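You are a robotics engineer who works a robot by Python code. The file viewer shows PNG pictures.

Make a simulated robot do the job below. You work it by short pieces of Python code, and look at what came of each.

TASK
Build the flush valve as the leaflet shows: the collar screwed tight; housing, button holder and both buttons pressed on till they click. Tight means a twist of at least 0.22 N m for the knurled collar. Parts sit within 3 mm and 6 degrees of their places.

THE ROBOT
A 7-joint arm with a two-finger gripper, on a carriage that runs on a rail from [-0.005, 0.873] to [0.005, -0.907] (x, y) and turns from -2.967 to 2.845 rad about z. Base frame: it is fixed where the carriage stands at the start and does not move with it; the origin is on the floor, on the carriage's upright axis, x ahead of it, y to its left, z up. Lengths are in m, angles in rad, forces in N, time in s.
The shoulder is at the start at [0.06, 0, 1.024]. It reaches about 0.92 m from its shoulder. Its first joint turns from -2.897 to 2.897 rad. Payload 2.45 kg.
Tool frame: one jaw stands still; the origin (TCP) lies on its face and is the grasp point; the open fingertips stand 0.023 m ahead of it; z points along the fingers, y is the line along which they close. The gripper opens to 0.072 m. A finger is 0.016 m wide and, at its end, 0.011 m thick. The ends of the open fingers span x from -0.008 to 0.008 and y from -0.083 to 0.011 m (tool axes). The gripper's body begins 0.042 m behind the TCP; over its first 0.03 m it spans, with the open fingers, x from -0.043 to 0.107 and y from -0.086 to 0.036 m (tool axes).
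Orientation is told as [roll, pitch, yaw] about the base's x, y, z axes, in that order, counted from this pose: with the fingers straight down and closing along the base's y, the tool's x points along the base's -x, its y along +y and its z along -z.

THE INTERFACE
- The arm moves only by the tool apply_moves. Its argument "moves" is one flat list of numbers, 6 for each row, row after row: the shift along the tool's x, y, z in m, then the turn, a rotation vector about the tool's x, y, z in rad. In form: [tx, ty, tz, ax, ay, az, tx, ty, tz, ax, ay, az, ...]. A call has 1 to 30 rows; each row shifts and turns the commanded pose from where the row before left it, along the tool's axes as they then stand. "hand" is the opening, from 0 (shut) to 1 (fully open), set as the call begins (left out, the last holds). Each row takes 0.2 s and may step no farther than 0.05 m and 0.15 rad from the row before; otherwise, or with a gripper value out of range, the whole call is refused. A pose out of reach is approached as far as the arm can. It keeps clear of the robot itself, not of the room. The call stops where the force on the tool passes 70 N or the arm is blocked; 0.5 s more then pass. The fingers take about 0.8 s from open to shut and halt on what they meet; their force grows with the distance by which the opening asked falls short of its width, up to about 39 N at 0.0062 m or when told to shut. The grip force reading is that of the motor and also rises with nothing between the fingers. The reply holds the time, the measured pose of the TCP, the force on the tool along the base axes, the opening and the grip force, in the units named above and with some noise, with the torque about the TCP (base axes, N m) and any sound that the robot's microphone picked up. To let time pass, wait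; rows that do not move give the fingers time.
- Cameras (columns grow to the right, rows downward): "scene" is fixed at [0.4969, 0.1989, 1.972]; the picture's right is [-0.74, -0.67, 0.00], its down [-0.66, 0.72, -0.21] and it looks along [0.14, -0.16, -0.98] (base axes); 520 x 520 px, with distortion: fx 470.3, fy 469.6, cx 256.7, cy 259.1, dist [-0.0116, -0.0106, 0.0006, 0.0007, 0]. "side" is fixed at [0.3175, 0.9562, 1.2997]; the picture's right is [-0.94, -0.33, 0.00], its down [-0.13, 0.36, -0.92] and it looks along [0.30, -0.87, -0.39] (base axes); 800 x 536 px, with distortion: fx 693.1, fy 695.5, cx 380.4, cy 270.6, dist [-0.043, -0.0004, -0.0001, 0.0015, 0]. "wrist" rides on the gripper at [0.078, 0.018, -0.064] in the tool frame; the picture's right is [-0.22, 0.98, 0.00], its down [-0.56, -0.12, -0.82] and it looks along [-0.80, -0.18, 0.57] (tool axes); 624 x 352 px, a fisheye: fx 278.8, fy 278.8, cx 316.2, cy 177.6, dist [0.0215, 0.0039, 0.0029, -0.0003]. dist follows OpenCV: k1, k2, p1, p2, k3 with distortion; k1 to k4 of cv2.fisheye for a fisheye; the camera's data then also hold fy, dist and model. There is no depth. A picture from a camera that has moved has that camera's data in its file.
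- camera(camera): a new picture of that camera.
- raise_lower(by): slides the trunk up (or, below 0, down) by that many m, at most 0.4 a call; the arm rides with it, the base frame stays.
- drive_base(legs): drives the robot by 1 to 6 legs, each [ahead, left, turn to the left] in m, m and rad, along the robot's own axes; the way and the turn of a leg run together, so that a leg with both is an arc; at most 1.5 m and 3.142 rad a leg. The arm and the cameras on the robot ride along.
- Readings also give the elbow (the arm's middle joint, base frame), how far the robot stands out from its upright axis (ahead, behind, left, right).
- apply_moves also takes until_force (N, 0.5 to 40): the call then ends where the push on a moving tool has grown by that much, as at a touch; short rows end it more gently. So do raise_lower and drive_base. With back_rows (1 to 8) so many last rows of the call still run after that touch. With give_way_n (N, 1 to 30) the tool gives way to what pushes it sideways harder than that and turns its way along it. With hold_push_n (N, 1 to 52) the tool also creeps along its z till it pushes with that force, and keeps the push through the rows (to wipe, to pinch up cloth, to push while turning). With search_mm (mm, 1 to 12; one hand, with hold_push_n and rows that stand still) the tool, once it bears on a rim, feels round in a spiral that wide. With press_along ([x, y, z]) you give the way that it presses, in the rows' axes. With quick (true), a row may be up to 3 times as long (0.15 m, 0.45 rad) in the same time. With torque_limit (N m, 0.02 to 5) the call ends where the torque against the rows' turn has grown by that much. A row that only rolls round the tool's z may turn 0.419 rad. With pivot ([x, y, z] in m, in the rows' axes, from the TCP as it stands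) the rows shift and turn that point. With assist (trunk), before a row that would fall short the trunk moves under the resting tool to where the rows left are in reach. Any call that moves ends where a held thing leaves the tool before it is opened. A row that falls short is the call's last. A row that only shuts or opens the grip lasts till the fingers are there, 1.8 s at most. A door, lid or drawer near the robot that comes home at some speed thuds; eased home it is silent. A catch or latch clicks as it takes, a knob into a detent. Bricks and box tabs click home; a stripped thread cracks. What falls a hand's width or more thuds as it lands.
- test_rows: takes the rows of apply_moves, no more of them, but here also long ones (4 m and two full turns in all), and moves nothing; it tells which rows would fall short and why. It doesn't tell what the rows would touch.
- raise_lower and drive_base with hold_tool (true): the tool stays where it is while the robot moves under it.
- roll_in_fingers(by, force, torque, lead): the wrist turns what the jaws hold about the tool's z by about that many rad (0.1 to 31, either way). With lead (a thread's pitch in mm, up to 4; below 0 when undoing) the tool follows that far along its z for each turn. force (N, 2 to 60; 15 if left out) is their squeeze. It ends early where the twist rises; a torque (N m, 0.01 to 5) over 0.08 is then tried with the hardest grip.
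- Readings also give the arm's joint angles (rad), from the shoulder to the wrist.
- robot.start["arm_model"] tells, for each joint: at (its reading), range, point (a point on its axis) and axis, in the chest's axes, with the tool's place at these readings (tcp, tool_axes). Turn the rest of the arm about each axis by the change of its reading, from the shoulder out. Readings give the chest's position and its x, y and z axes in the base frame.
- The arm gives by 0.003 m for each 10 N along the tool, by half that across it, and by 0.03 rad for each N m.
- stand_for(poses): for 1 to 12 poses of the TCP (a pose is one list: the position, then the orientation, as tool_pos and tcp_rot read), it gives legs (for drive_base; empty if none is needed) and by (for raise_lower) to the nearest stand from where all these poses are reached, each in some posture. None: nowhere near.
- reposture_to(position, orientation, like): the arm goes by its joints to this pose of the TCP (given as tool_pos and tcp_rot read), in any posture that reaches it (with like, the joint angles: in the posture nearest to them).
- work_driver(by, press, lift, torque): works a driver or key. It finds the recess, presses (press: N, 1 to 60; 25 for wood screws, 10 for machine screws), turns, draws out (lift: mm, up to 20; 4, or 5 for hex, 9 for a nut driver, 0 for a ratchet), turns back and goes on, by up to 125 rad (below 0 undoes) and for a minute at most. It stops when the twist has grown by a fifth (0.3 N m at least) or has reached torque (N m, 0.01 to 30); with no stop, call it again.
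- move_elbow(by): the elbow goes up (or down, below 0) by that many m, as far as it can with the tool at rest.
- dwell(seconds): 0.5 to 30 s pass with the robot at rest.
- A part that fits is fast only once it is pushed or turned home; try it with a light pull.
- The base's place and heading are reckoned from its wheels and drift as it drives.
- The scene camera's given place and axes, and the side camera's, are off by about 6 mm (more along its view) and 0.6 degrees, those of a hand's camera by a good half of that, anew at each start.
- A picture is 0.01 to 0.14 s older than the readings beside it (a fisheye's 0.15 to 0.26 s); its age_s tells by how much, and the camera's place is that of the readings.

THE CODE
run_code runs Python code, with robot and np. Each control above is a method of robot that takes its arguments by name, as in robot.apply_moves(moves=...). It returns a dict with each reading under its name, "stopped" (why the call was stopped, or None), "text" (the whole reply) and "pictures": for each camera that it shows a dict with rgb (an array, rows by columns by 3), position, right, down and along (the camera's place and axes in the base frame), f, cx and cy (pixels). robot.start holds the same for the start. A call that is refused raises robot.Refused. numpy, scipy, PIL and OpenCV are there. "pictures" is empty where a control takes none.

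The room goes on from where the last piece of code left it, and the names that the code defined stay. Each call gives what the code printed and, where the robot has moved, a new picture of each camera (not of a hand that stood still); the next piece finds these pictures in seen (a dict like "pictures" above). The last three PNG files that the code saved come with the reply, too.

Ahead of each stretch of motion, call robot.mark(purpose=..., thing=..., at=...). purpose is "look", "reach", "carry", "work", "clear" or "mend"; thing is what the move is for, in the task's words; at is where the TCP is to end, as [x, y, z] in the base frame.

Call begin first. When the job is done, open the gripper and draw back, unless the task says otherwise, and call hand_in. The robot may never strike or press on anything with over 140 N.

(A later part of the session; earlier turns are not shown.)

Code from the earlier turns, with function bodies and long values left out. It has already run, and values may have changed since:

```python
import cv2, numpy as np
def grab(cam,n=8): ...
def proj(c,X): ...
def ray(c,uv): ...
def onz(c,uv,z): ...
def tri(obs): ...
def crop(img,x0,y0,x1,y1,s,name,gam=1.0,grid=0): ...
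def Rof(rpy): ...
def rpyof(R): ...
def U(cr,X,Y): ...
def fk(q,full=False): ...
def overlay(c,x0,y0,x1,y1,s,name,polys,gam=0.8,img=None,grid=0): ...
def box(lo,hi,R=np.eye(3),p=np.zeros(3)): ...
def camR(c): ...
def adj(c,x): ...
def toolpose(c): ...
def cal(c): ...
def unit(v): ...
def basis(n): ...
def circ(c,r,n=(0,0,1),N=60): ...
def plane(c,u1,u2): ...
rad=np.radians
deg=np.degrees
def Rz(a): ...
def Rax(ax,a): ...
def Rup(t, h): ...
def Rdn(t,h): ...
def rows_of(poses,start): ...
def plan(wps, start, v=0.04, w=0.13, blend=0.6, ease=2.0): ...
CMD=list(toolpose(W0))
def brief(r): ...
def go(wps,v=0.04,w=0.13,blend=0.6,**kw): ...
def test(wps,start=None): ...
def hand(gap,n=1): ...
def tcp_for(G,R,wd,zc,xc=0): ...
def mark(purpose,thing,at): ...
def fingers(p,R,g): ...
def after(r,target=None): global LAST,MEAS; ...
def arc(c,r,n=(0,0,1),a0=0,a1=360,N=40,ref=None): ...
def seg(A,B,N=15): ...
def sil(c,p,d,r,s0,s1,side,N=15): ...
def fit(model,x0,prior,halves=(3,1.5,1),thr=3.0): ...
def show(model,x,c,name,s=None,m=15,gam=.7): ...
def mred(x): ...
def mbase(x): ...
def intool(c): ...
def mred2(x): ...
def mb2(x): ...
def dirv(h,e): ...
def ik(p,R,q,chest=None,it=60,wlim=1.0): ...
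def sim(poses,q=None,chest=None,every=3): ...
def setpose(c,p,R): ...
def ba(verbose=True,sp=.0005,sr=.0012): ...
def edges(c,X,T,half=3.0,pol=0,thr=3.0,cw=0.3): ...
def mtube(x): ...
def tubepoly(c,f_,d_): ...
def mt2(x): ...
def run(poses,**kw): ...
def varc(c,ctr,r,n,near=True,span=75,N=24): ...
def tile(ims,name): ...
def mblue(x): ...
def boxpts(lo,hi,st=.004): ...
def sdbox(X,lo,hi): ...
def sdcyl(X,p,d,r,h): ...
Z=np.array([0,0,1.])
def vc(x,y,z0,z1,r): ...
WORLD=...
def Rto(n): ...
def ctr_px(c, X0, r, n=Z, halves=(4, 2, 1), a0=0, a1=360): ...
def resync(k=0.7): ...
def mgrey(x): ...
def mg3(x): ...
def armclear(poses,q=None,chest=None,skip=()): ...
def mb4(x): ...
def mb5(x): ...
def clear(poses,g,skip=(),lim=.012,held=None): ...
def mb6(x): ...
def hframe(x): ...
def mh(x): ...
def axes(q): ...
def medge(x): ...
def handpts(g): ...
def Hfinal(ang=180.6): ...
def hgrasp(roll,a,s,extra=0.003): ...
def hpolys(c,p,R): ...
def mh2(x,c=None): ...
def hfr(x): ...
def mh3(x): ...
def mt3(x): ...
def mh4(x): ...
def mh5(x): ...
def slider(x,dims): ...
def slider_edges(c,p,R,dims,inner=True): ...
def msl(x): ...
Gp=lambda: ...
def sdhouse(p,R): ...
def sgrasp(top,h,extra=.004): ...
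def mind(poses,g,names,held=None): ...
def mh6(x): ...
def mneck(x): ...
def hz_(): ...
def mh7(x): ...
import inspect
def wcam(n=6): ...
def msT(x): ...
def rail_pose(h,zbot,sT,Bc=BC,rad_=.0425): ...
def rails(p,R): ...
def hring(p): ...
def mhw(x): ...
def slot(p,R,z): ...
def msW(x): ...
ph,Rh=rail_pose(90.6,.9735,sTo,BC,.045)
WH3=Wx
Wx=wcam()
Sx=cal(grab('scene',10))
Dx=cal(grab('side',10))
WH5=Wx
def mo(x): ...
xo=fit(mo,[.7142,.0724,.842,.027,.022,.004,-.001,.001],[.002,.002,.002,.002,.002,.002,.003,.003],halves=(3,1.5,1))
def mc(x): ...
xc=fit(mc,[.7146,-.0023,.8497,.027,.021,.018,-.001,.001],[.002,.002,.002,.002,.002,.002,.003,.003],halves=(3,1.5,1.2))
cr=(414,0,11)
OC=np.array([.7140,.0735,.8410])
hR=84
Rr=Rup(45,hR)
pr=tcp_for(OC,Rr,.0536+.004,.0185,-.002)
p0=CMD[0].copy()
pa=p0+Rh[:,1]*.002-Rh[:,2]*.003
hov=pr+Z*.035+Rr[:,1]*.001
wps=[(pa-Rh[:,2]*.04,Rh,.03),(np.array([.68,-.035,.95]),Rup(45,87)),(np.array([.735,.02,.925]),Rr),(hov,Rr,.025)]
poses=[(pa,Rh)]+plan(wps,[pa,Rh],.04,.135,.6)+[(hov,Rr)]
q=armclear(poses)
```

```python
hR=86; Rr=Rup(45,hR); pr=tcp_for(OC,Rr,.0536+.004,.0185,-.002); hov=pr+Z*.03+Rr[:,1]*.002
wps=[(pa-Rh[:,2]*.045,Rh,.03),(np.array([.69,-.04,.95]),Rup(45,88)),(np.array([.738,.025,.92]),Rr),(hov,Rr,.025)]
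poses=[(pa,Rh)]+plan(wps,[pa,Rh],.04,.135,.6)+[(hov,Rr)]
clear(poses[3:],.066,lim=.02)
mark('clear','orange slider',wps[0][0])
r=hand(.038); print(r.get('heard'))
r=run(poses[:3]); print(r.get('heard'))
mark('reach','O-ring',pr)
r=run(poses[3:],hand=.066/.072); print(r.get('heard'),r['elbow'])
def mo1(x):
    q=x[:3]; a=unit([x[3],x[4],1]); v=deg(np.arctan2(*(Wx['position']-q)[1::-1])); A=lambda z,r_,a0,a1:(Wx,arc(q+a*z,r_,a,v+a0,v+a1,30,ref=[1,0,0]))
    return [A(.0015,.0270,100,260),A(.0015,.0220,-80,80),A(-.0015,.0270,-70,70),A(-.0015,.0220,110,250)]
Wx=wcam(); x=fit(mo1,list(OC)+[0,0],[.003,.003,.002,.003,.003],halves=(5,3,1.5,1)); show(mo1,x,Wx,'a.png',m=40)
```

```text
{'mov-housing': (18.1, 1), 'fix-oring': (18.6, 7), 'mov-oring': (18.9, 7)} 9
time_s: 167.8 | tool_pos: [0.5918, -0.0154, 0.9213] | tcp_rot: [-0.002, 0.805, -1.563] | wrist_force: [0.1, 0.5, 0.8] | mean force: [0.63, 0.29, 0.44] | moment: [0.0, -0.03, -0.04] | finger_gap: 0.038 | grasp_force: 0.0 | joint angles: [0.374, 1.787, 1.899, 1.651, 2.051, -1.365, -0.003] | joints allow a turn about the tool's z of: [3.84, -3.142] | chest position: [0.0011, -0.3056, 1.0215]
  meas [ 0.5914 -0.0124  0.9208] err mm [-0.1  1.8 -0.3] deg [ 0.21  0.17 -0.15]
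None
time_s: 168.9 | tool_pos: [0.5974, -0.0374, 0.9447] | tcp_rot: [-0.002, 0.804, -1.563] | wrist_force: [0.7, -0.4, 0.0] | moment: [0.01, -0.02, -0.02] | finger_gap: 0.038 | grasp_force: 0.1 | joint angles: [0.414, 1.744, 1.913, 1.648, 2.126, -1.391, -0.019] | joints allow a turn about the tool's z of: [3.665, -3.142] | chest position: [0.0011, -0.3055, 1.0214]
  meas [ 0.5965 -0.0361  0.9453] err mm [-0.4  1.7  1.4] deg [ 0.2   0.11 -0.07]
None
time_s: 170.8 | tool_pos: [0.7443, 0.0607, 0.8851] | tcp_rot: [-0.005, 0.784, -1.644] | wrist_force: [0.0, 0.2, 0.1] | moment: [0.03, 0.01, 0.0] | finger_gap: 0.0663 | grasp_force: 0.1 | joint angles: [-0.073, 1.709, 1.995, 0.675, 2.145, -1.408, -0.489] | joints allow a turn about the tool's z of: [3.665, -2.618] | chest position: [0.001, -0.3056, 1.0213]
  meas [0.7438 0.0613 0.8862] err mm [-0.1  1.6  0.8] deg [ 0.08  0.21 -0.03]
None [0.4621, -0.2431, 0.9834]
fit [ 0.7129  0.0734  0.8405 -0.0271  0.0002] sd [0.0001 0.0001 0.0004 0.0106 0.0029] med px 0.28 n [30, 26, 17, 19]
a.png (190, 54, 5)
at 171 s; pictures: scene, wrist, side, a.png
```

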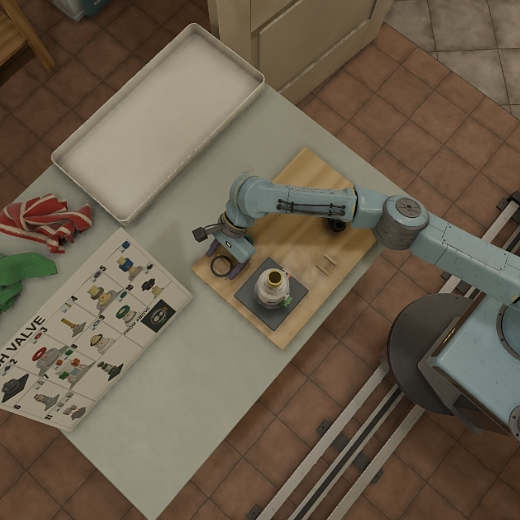

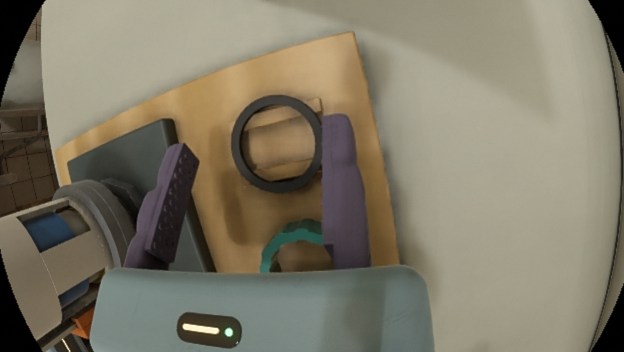

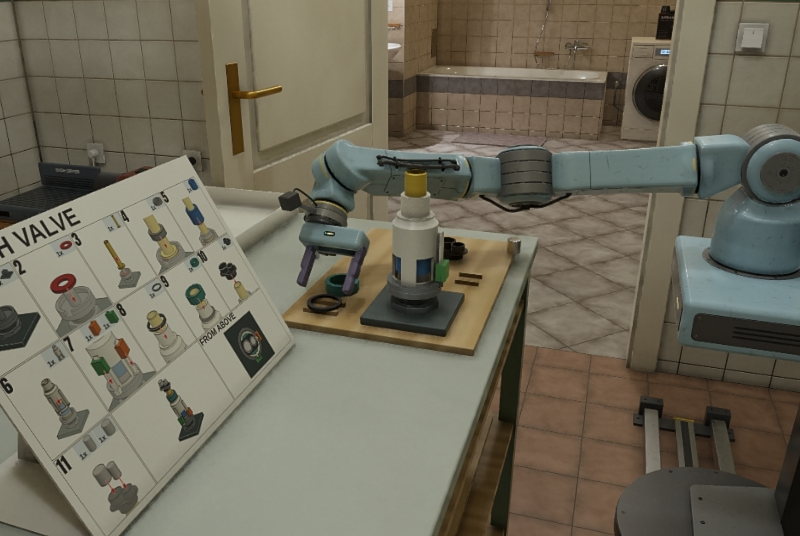

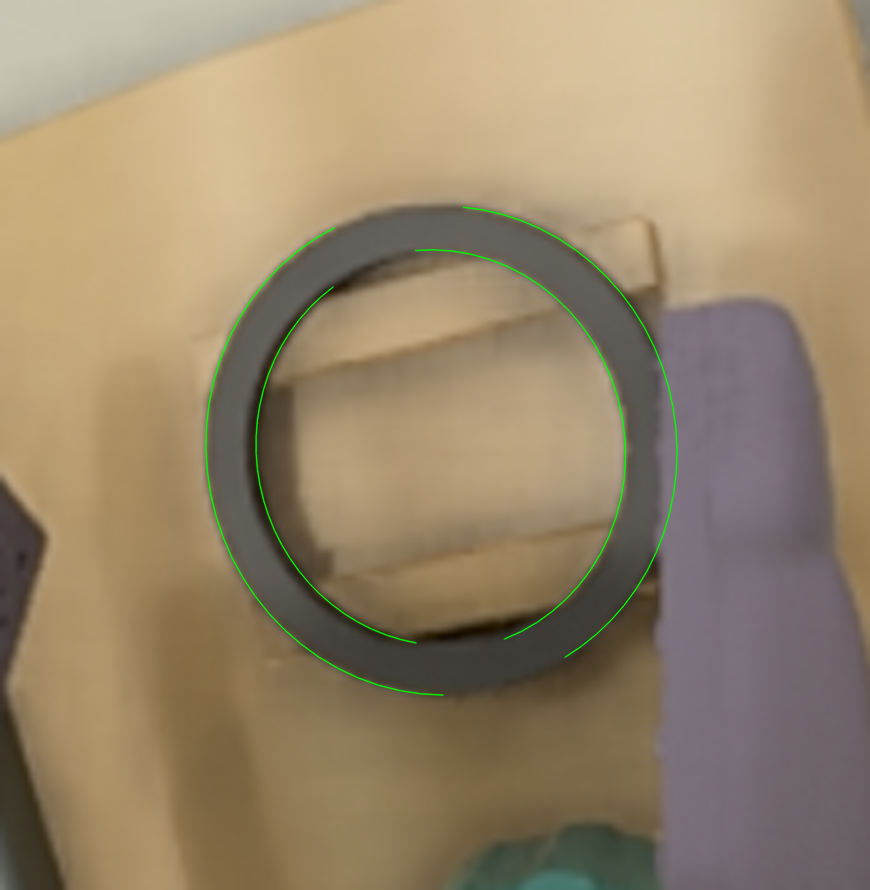

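```python
OC=np.array([.7129,.0734,.8407]); pr=tcp_for(OC,Rr,.054+.003,.0185,-.002); pr1=pr+Rr[:,1]*.002
poses=plan([(pr1+Z*.001,Rr)],CMD,.015,.13,.5); poses.append((pr,Rr))
r=run(poses); print(r['elbow'])
if not r['stopped'] and abs(r['wrist_force'][2])<3:
    r=hand(.049)
    Wx=wcam(); x=fit(mo1,list(OC+Rr[:,1]*.0015)+[0,0],[.003,.003,.002,.003,.003],halves=(5,3,1.5,1)); show(mo1,x,Wx,'a.png',m=40); oT=Rr.T@(x[:3]-CMD[0]); print(oT)
    Dx=cal(grab('side',10)); crop(Dx,275,235,385,325,10,'c.png',.6);
```

```text
time_s: 172.1 | tool_pos: [0.7406, 0.0597, 0.8543] | tcp_rot: [-0.005, 0.784, -1.646] | wrist_force: [-0.7, -0.1, -0.1] | moment: [-0.05, -0.03, -0.01] | finger_gap: 0.0663 | grasp_force: 0.1 | joint angles: [-0.059, 1.754, 1.976, 0.707, 2.119, -1.361, -0.511] | joints allow a turn about the tool's z of: [3.665, -2.443] | chest position: [0.001, -0.3056, 1.0213]
  meas [0.7394 0.0623 0.8554] err mm [-1.1  2.6  0.2] deg [ 0.07  0.24 -0.1 ]
[0.4634, -0.2499, 0.9654]
time_s: 173.0 | tool_pos: [0.7407, 0.0597, 0.8542] | tcp_rot: [-0.005, 0.784, -1.646] | wrist_force: [0.2, -0.7, 0.8] | mean force: [-0.18, 0.08, -0.13] | moment: [0.0, -0.01, -0.01] | finger_gap: 0.0529 | grasp_force: 22.8 | joint angles: [-0.059, 1.754, 1.976, 0.707, 2.121, -1.361, -0.511] | joints allow a turn about the tool's z of: [3.665, -2.443] | chest position: [0.001, -0.3056, 1.0213]
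  meas [0.7395 0.0622 0.8553] err mm [-1.   2.4  0.1] deg [ 0.06  0.24 -0.11]
fit [ 0.7135  0.0715  0.8417 -0.0268  0.001 ] sd [0.0001 0.     0.0002 0.0063 0.0031] med px 0.2 n [29, 26, 19, 10]
a.png (169, 49, 4)
[-0.00263617 -0.0277549   0.0165163 ]
at 173 s; pictures: scene, wrist, side, a.png, c.png
```

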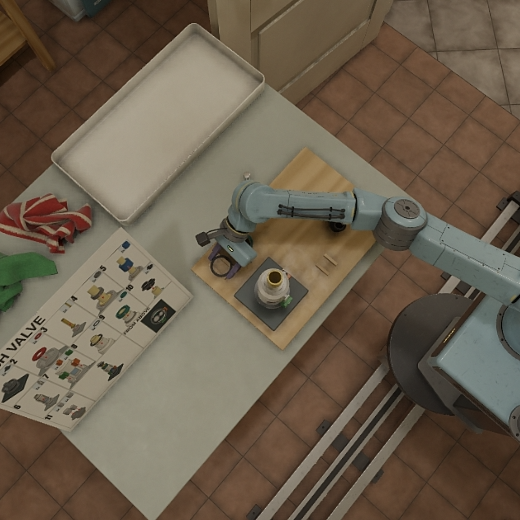

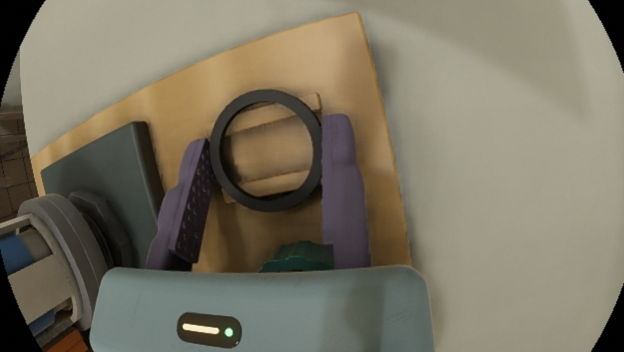

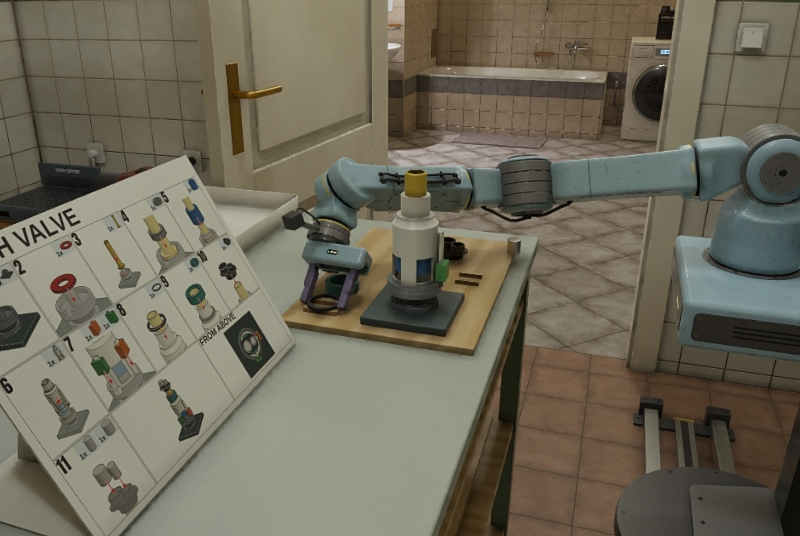

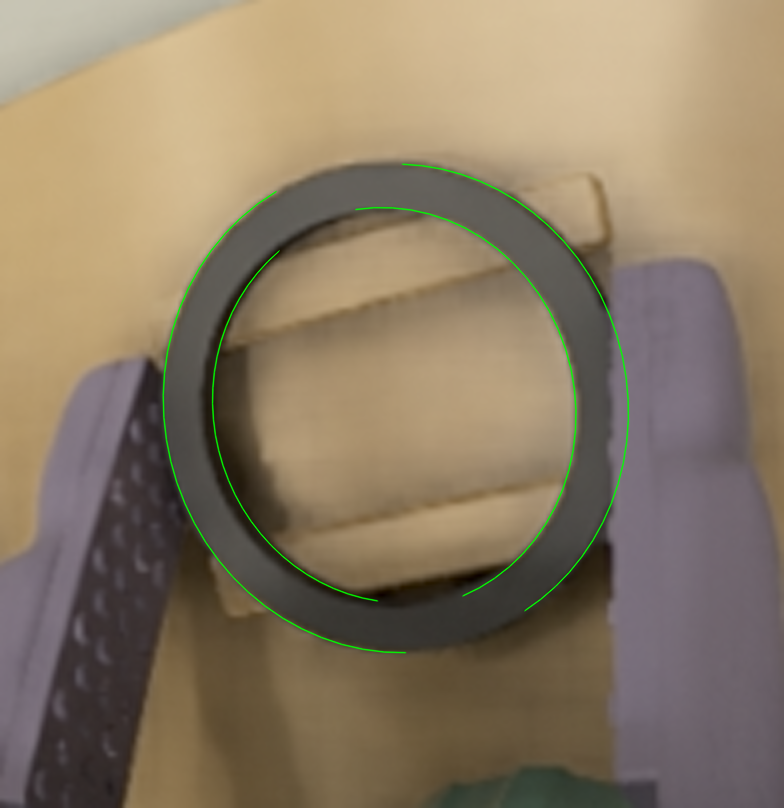

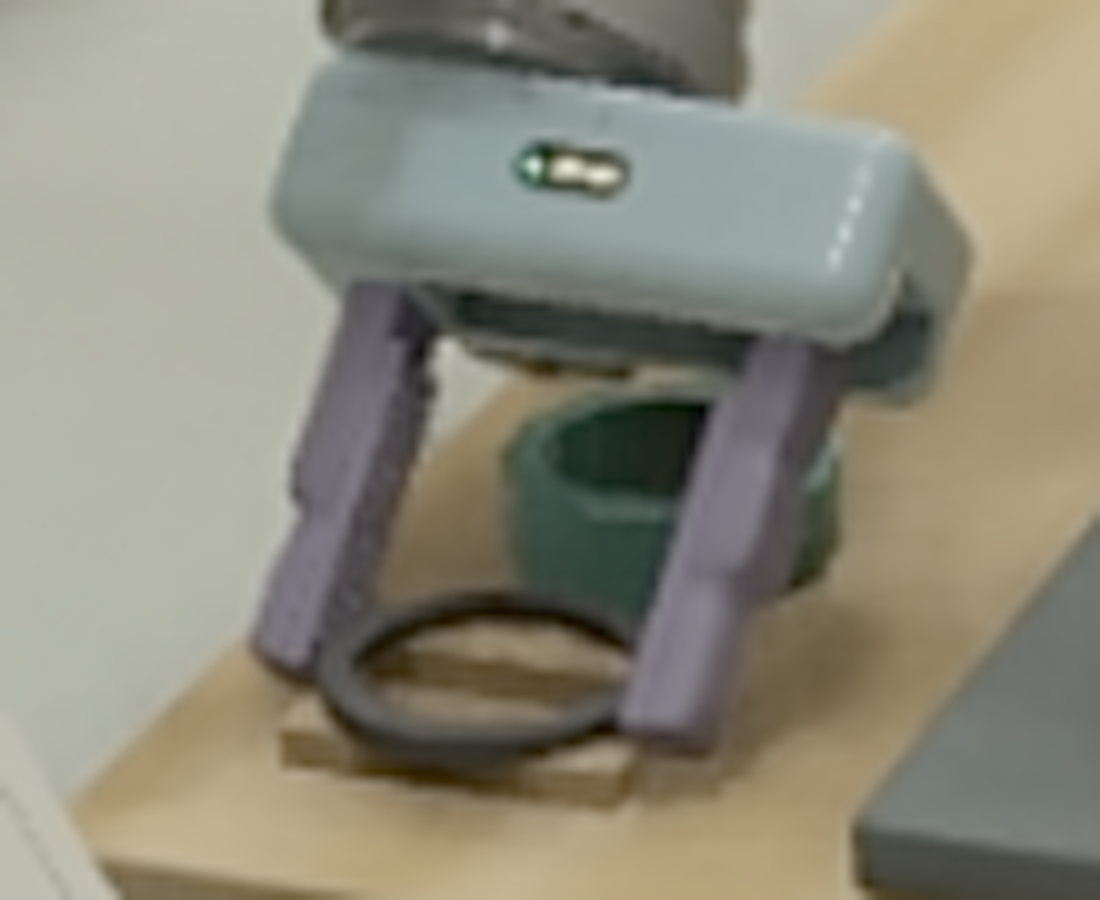

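```python
oT=np.array([-.0026,-.0273,.0168]); NC=np.array([.5785,.0418,0])
op=lambda z,c=NC: c+Z*z-Rr@oT
heldO=np.r_[circ(oT,.027,Rr.T@Z),circ(oT,.022,Rr.T@Z)]
wps=[(CMD[0]+Z*.04,Rr,.03),(np.array([.725,.045,1.085]),Rr),(op(1.088)+[.01,0,0],Rr),(op(1.066),Rr,.02),(op(1.028),Rr,.02)]
poses=plan(wps,CMD,.04,.13,.6)+[(op(1.028),Rr)]
WORLD.pop('oring',None)
clear(poses,.053,held=heldO,lim=.025); armclear(poses)
for p,R in poses[6:]: print((p+Rr@oT-NC).round(4))
```

```text
{'fix-table': (22.3, 0), 'fix-board': (10.7, 0), 'fix-strips': (8.8, 0), 'mov-table': (22.3, 0), 'mov-board': (10.7, 0), 'mov-strips': (9.1, 0), 'block-collar': (16.6, 0), 'held-board': (18.9, 0), 'held-collar': (19.7, 0), 'held-strips': (10.7, 0), 'mov-tube': (11.7, 11), 'fix-tube': (10.8, 13), 'held-tube': (5.4, 13), 'fix-housing': (4.9, 13), 'mov-housing': (6.3, 13), 'held-housing': (9.0, 13)} 15
arm {} [ 0.25  1.53  1.95  1.48  2.17 -1.41  0.14]
[0.1134 0.015  1.0613]
[0.0846 0.0103 1.0761]
[0.0462 0.005  1.0823]
[0.0157 0.0011 1.082 ]
[0.0027 0.     1.0682]
[0.0001 0.     1.0493]
[0.     0.     1.0335]
[0.    0.    1.028]
[0.    0.    1.028]
at 173 s; pictures: none, as the robot has not moved
```

```python
wps=wps[:4]; poses=plan(wps,CMD,.04,.13,.6)+[(op(1.066),Rr)]
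mark('carry','O-ring',op(.998))
r=run(poses); print(r.get('heard'))
Wx=wcam(); x=fit(mo1,list(CMD[0]+Rr@oT)+[0,0],[.001,.001,.001,.003,.03],halves=(3,1.5,1)); print(Rr.T@(x[:3]-CMD[0]))
overlay(Wx,180,60,380,230,5,'a.png',hring(NC+Z*.883)+[circ(NC+Z*1.0514,.0122)],.8)
Dx=cal(grab('side',10)); crop(Dx,365,120,475,230,9,'c.png',.7);
```

```text
time_s: 175.8 | tool_pos: [0.6047, 0.0292, 1.0803] | tcp_rot: [-0.005, 0.784, -1.646] | wrist_force: [0.2, -0.4, 0.1] | moment: [0.01, 0.03, -0.02] | finger_gap: 0.0529 | grasp_force: 22.4 | joint angles: [0.229, 1.48, 1.981, 1.442, 2.232, -1.456, 0.166] | joints allow a turn about the tool's z of: [3.316, -3.491] | chest position: [0.0015, -0.3059, 1.0231]
  meas [0.6026 0.0305 1.0797] err mm [-2.5  0.6 -0. ] deg [ 0.04  0.32 -0.1 ]
None
fit [ 0.5784  0.0416  1.0665 -0.0509 -0.0078] sd [0.0001 0.0001 0.0002 0.0062 0.0082] med px 0.28 n [24, 22, 22, 28]
[-0.00234754 -0.02740666  0.01629616]
at 176 s; pictures: scene, wrist, side, a.png, c.png
```

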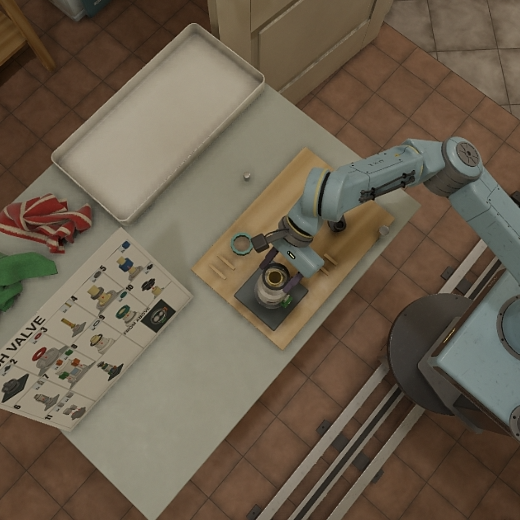

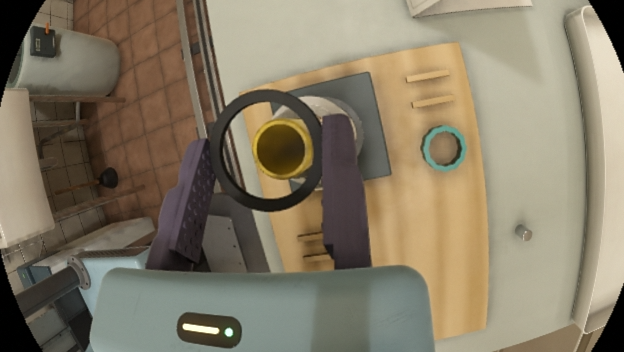

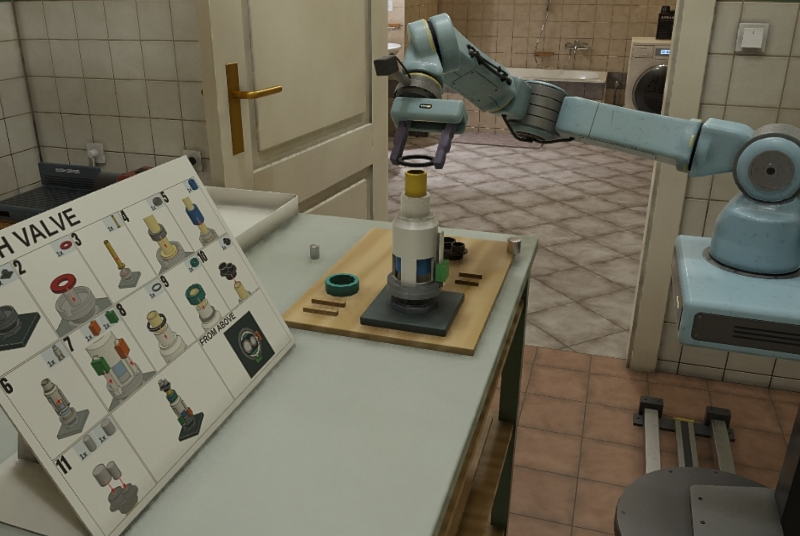

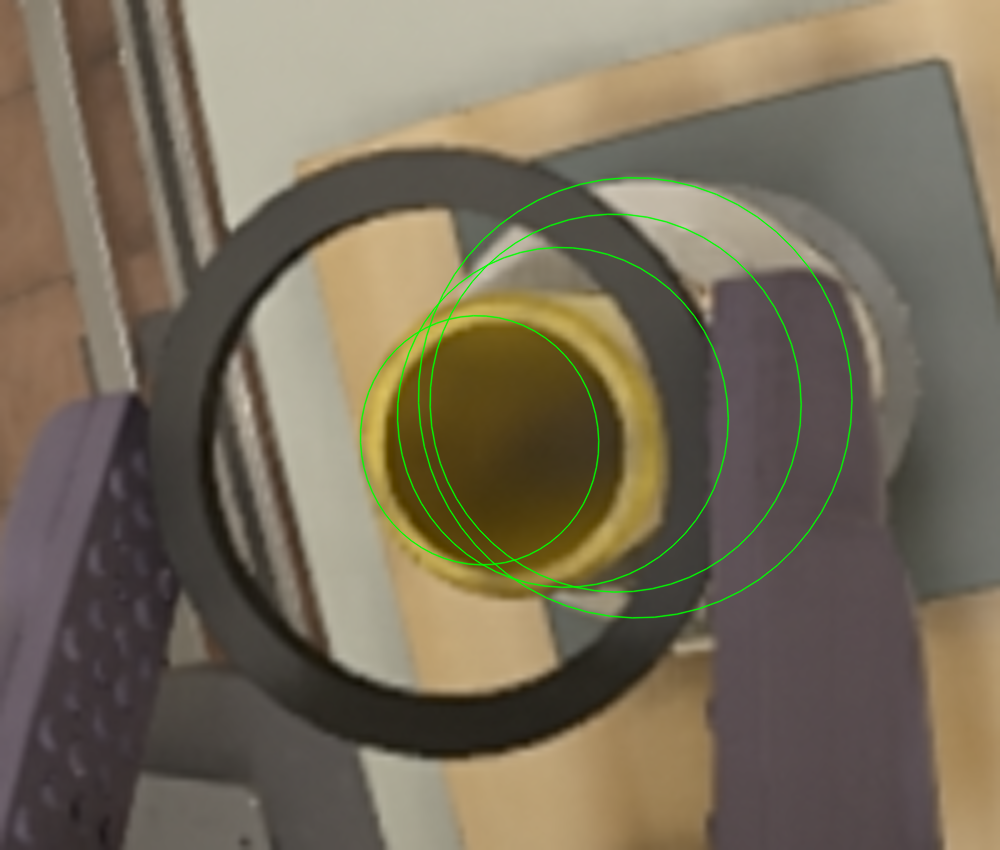

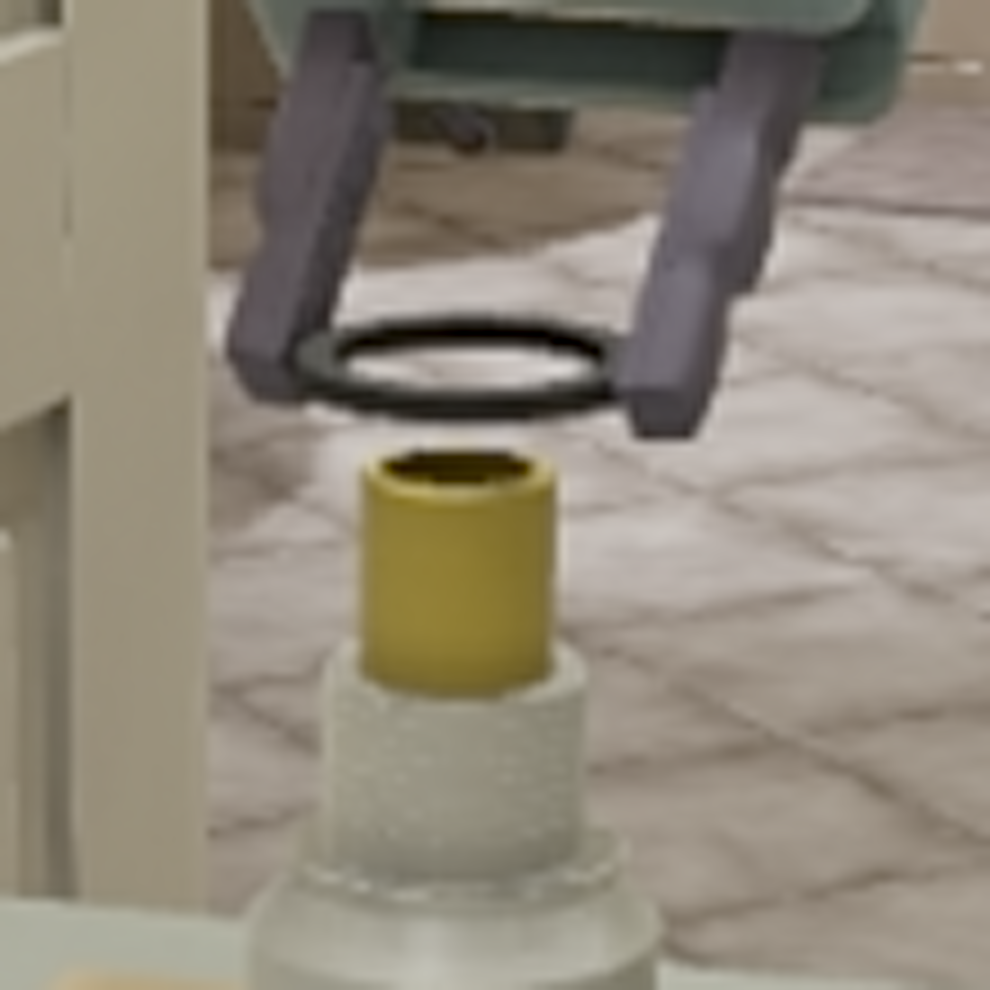

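```python
NC=np.array([.5800,.0416,0])
r=run(plan([(op(1.026,NC),Rr)],CMD,.02,.13,.5)+[(op(1.026,NC),Rr)]); print(r.get('heard'))
Wx=wcam(); x=fit(mo1,list(CMD[0]+Rr@oT)+[0,0],[.001,.001,.001,.003,.03],halves=(2,1.5,1)); print(Rr.T@(x[:3]-CMD[0]))
mtw=lambda x:[(Wx,arc(x,.0122))]
xt=fit(mtw,NC+Z*1.0514,[.003,.003,.002],halves=(8,4,2,1))
overlay(Wx,180,60,380,230,5,'a.png',hring(NC+Z*.883)+[circ(NC+Z*1.0514,.0122)],.8)
Dx=cal(grab('side',10)); crop(Dx,365,130,475,240,9,'c.png',.7);
```

```text
time_s: 177.0 | tool_pos: [0.6061, 0.0306, 1.0401] | tcp_rot: [-0.005, 0.784, -1.646] | wrist_force: [0.5, -0.8, -1.3] | moment: [0.0, 0.0, -0.01] | finger_gap: 0.0529 | grasp_force: 22.7 | joint angles: [0.237, 1.545, 1.96, 1.48, 2.166, -1.421, 0.15] | joints allow a turn about the tool's z of: [3.491, -3.316] | chest position: [0.0021, -0.3066, 1.0208]
  meas [0.6057 0.0307 1.0415] err mm [-0.8  1.   1.7] deg [ 0.07  0.24 -0.04]
None
fit [ 0.5798  0.0415  1.0264 -0.0439 -0.0014] sd [0.0001 0.     0.0002 0.0064 0.0065] med px 0.19 n [22, 24, 21, 9]
[-0.00242364 -0.02746583  0.01641951]
fit [0.5805 0.04   1.0519] sd [0.0001 0.     0.0002] med px 0.13 n [40]
at 177 s; pictures: scene, wrist, side, a.png, c.png
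```

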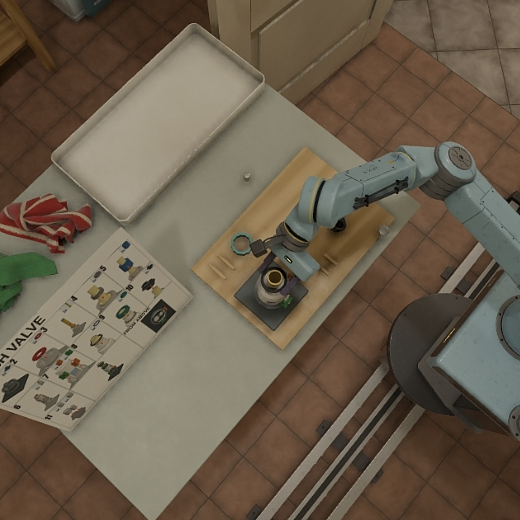

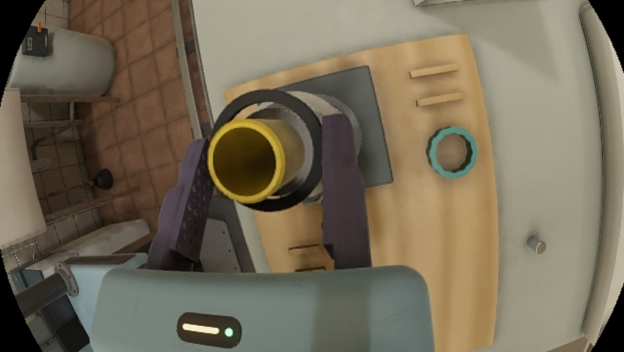

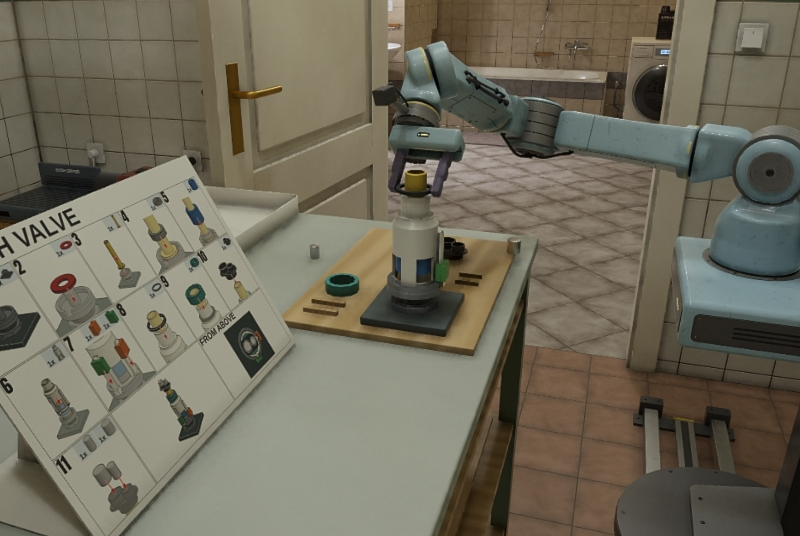

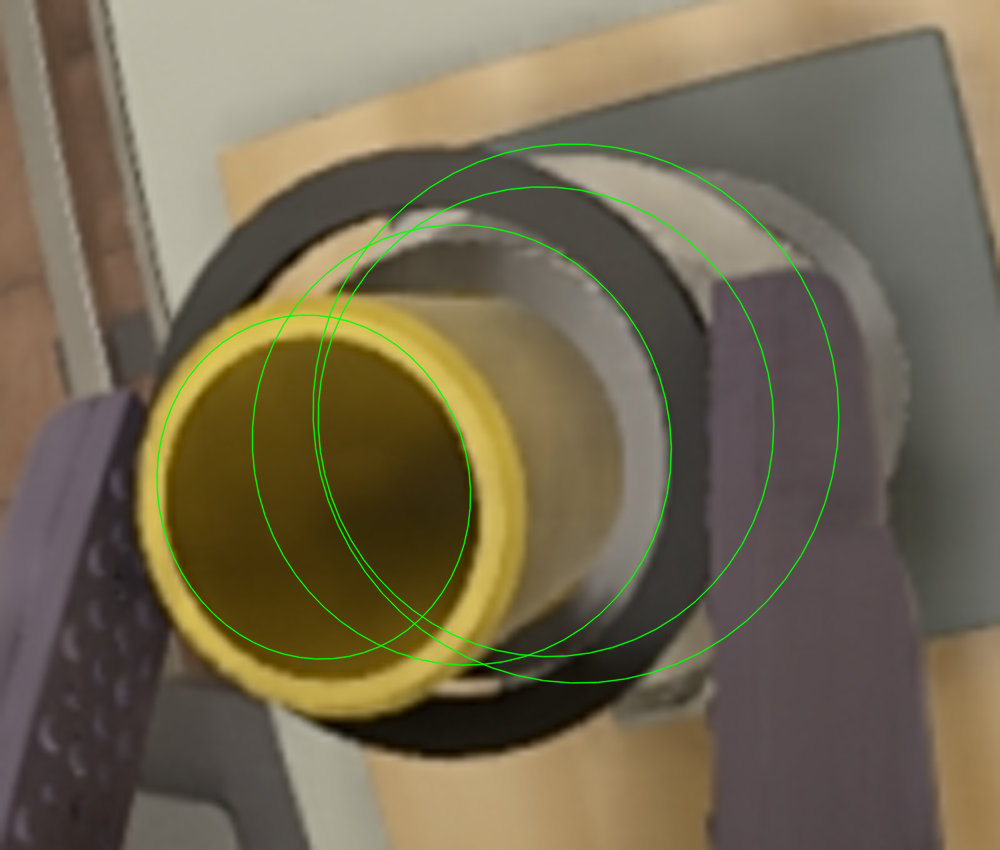

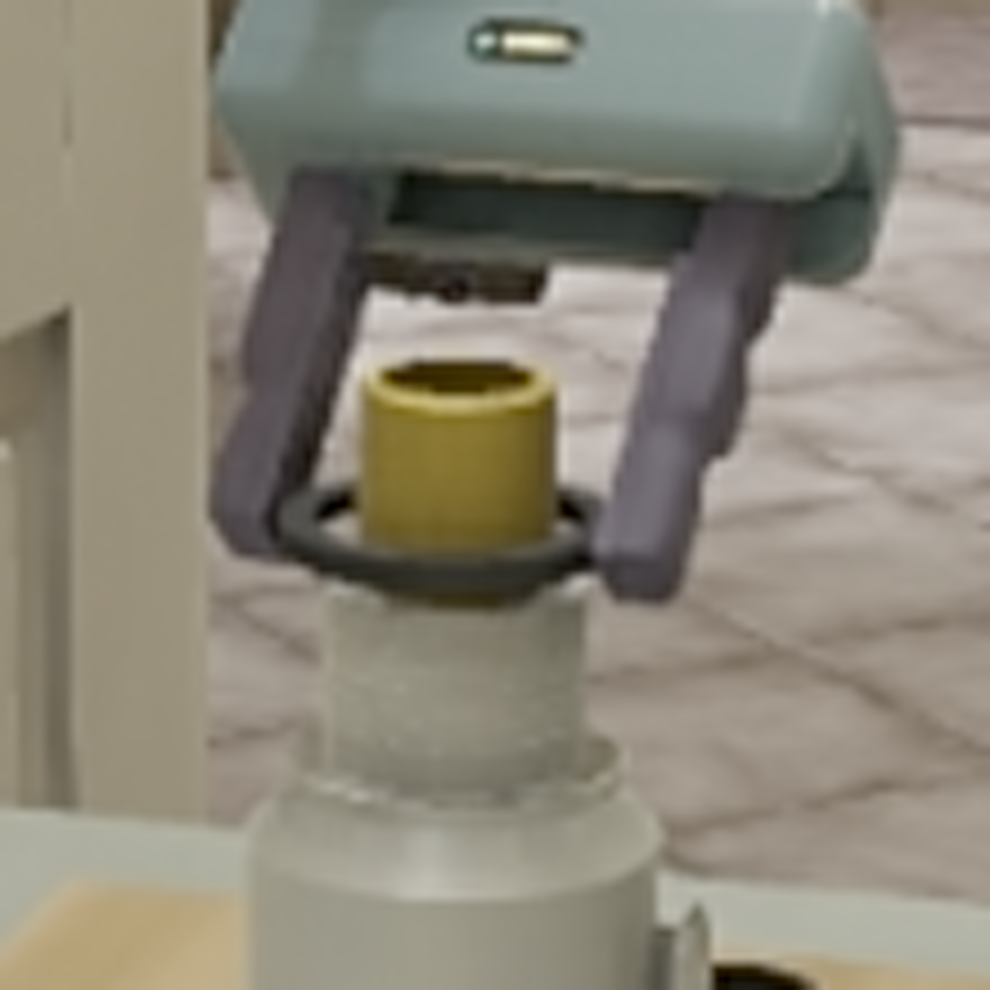

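```python
WC1=Wx
p1=CMD[0]+[.0003,-.0013,-.002]
ds=np.r_[0,np.cumsum([.003,.004,.005,.005,.004,.003,.0015])]
r=run([(p1-Z*d,Rr) for d in ds],until_force=3); print(r.get('heard'),CMD[0]+Rr@oT)
Dx=cal(grab('side',10)); crop(Dx,365,140,475,250,9,'c.png',.7);
```

```text
time_s: 178.4 | tool_pos: [0.6075, 0.0283, 1.0329] | tcp_rot: [-0.005, 0.784, -1.646] | wrist_force: [-0.4, 0.0, 0.1] | moment: [0.01, -0.02, -0.02] | finger_gap: 0.0529 | grasp_force: 22.1 | joint angles: [0.246, 1.552, 1.95, 1.492, 2.159, -1.407, 0.143] | joints allow a turn about the tool's z of: [3.491, -3.316] | chest position: [0.0022, -0.3065, 1.0207] | stopped in row 5: the force on the tool changed by as much as was asked; the commanded pose now lies on the row's line, as far along as the tool got
  meas [0.6056 0.0299 1.033 ] err mm [-1.2  1.5 20.8] deg [ 0.05  0.3  -0.11]
  STOP: stopped in row 5: the force on the tool changed by as much as was asked; the commanded pose now lies on the row's line, as far along as the tool got [0.6056 0.0299 1.033 ]
  CMD [0.6068 0.0284 1.0329]
None [0.5803 0.0403 1.0192]
at 178 s; pictures: scene, wrist, side, c.png
```

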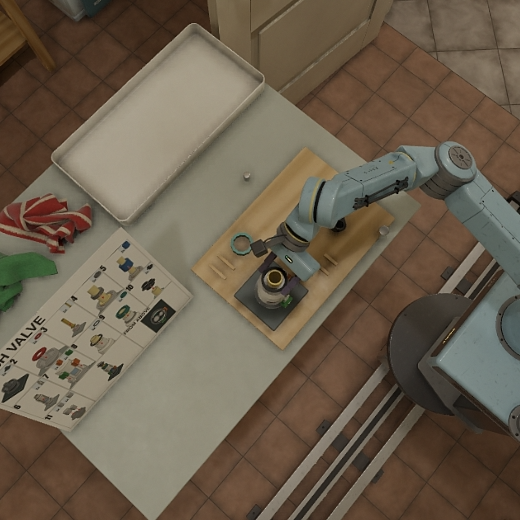

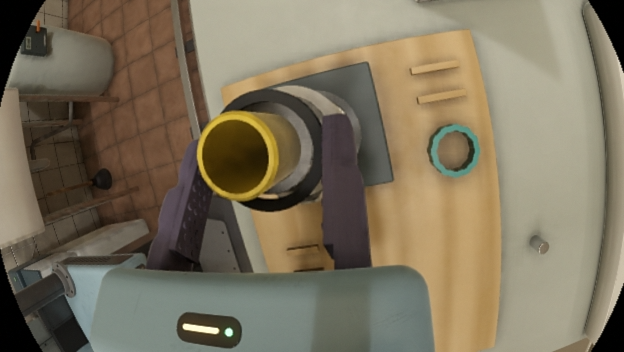

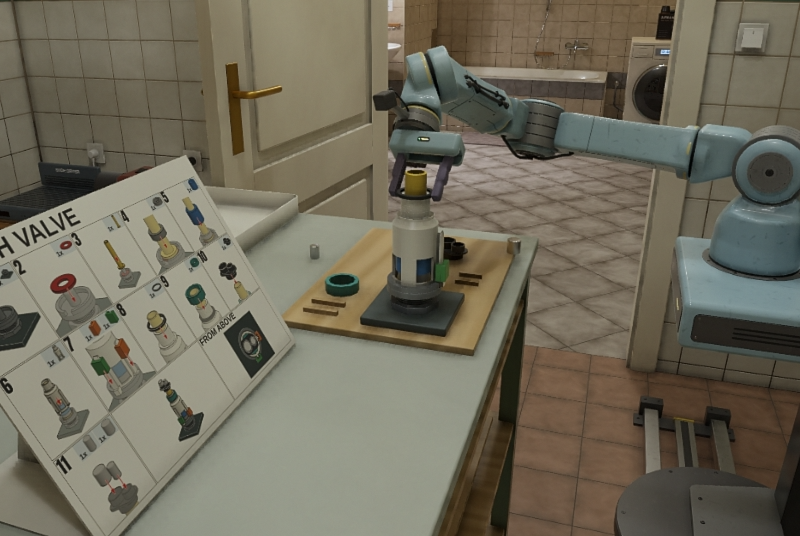

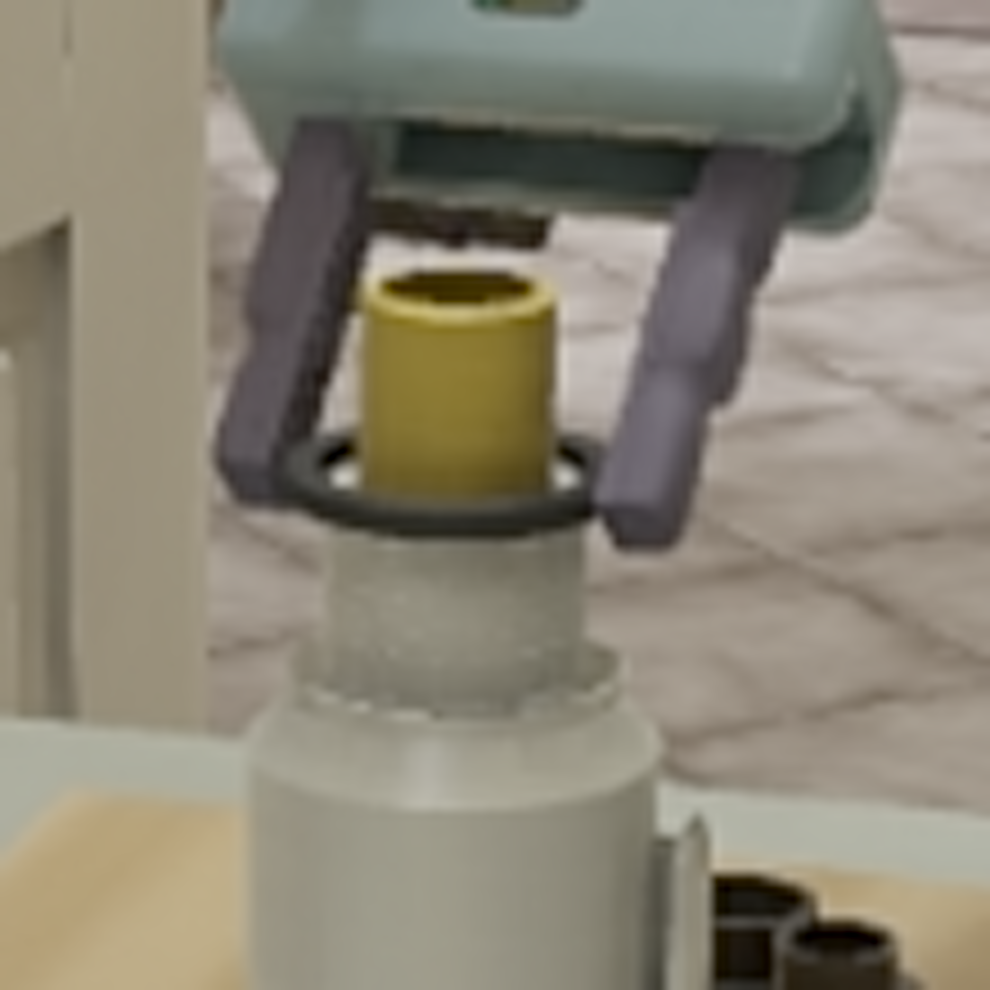

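```python
Wx=wcam(10); x=fit(mo1,list(CMD[0]+Rr@oT)+[0,0],[.001,.001,.001,.003,.1],halves=(2,1.5,1)); print(Rr.T@(x[:3]-CMD[0]))
xt=fit(mtw,NC+Z*1.0514,[.003,.003,.002],halves=(8,4,2,1))
crop(Wx,195,78,335,222,8,'a.png',.6); crop(WC1,195,78,335,222,8,'b.png',.6)
overlay(Wx,195,78,335,222,8,'c.png',[circ(xt-Z*.0324,.021),(circ(x[:3]+Z*.0015,.022,unit([0,x[4],1])),(255,0,0)),(circ(x[:3]+Z*.0015,.027,unit([0,x[4],1])),(255,0,0))],.6);
```

```text
fit [ 0.5801  0.0401  1.0196 -0.0564 -0.0097] sd [0.0001 0.0001 0.0002 0.01   0.0081] med px 0.25 n [15, 24, 21, 7]
[-0.00245753 -0.02743948  0.01637668]
fit [0.5811 0.0412 1.0519] sd [0.0001 0.     0.0001] med px 0.09 n [40]
at 178 s; pictures: a.png, b.png, c.png
```

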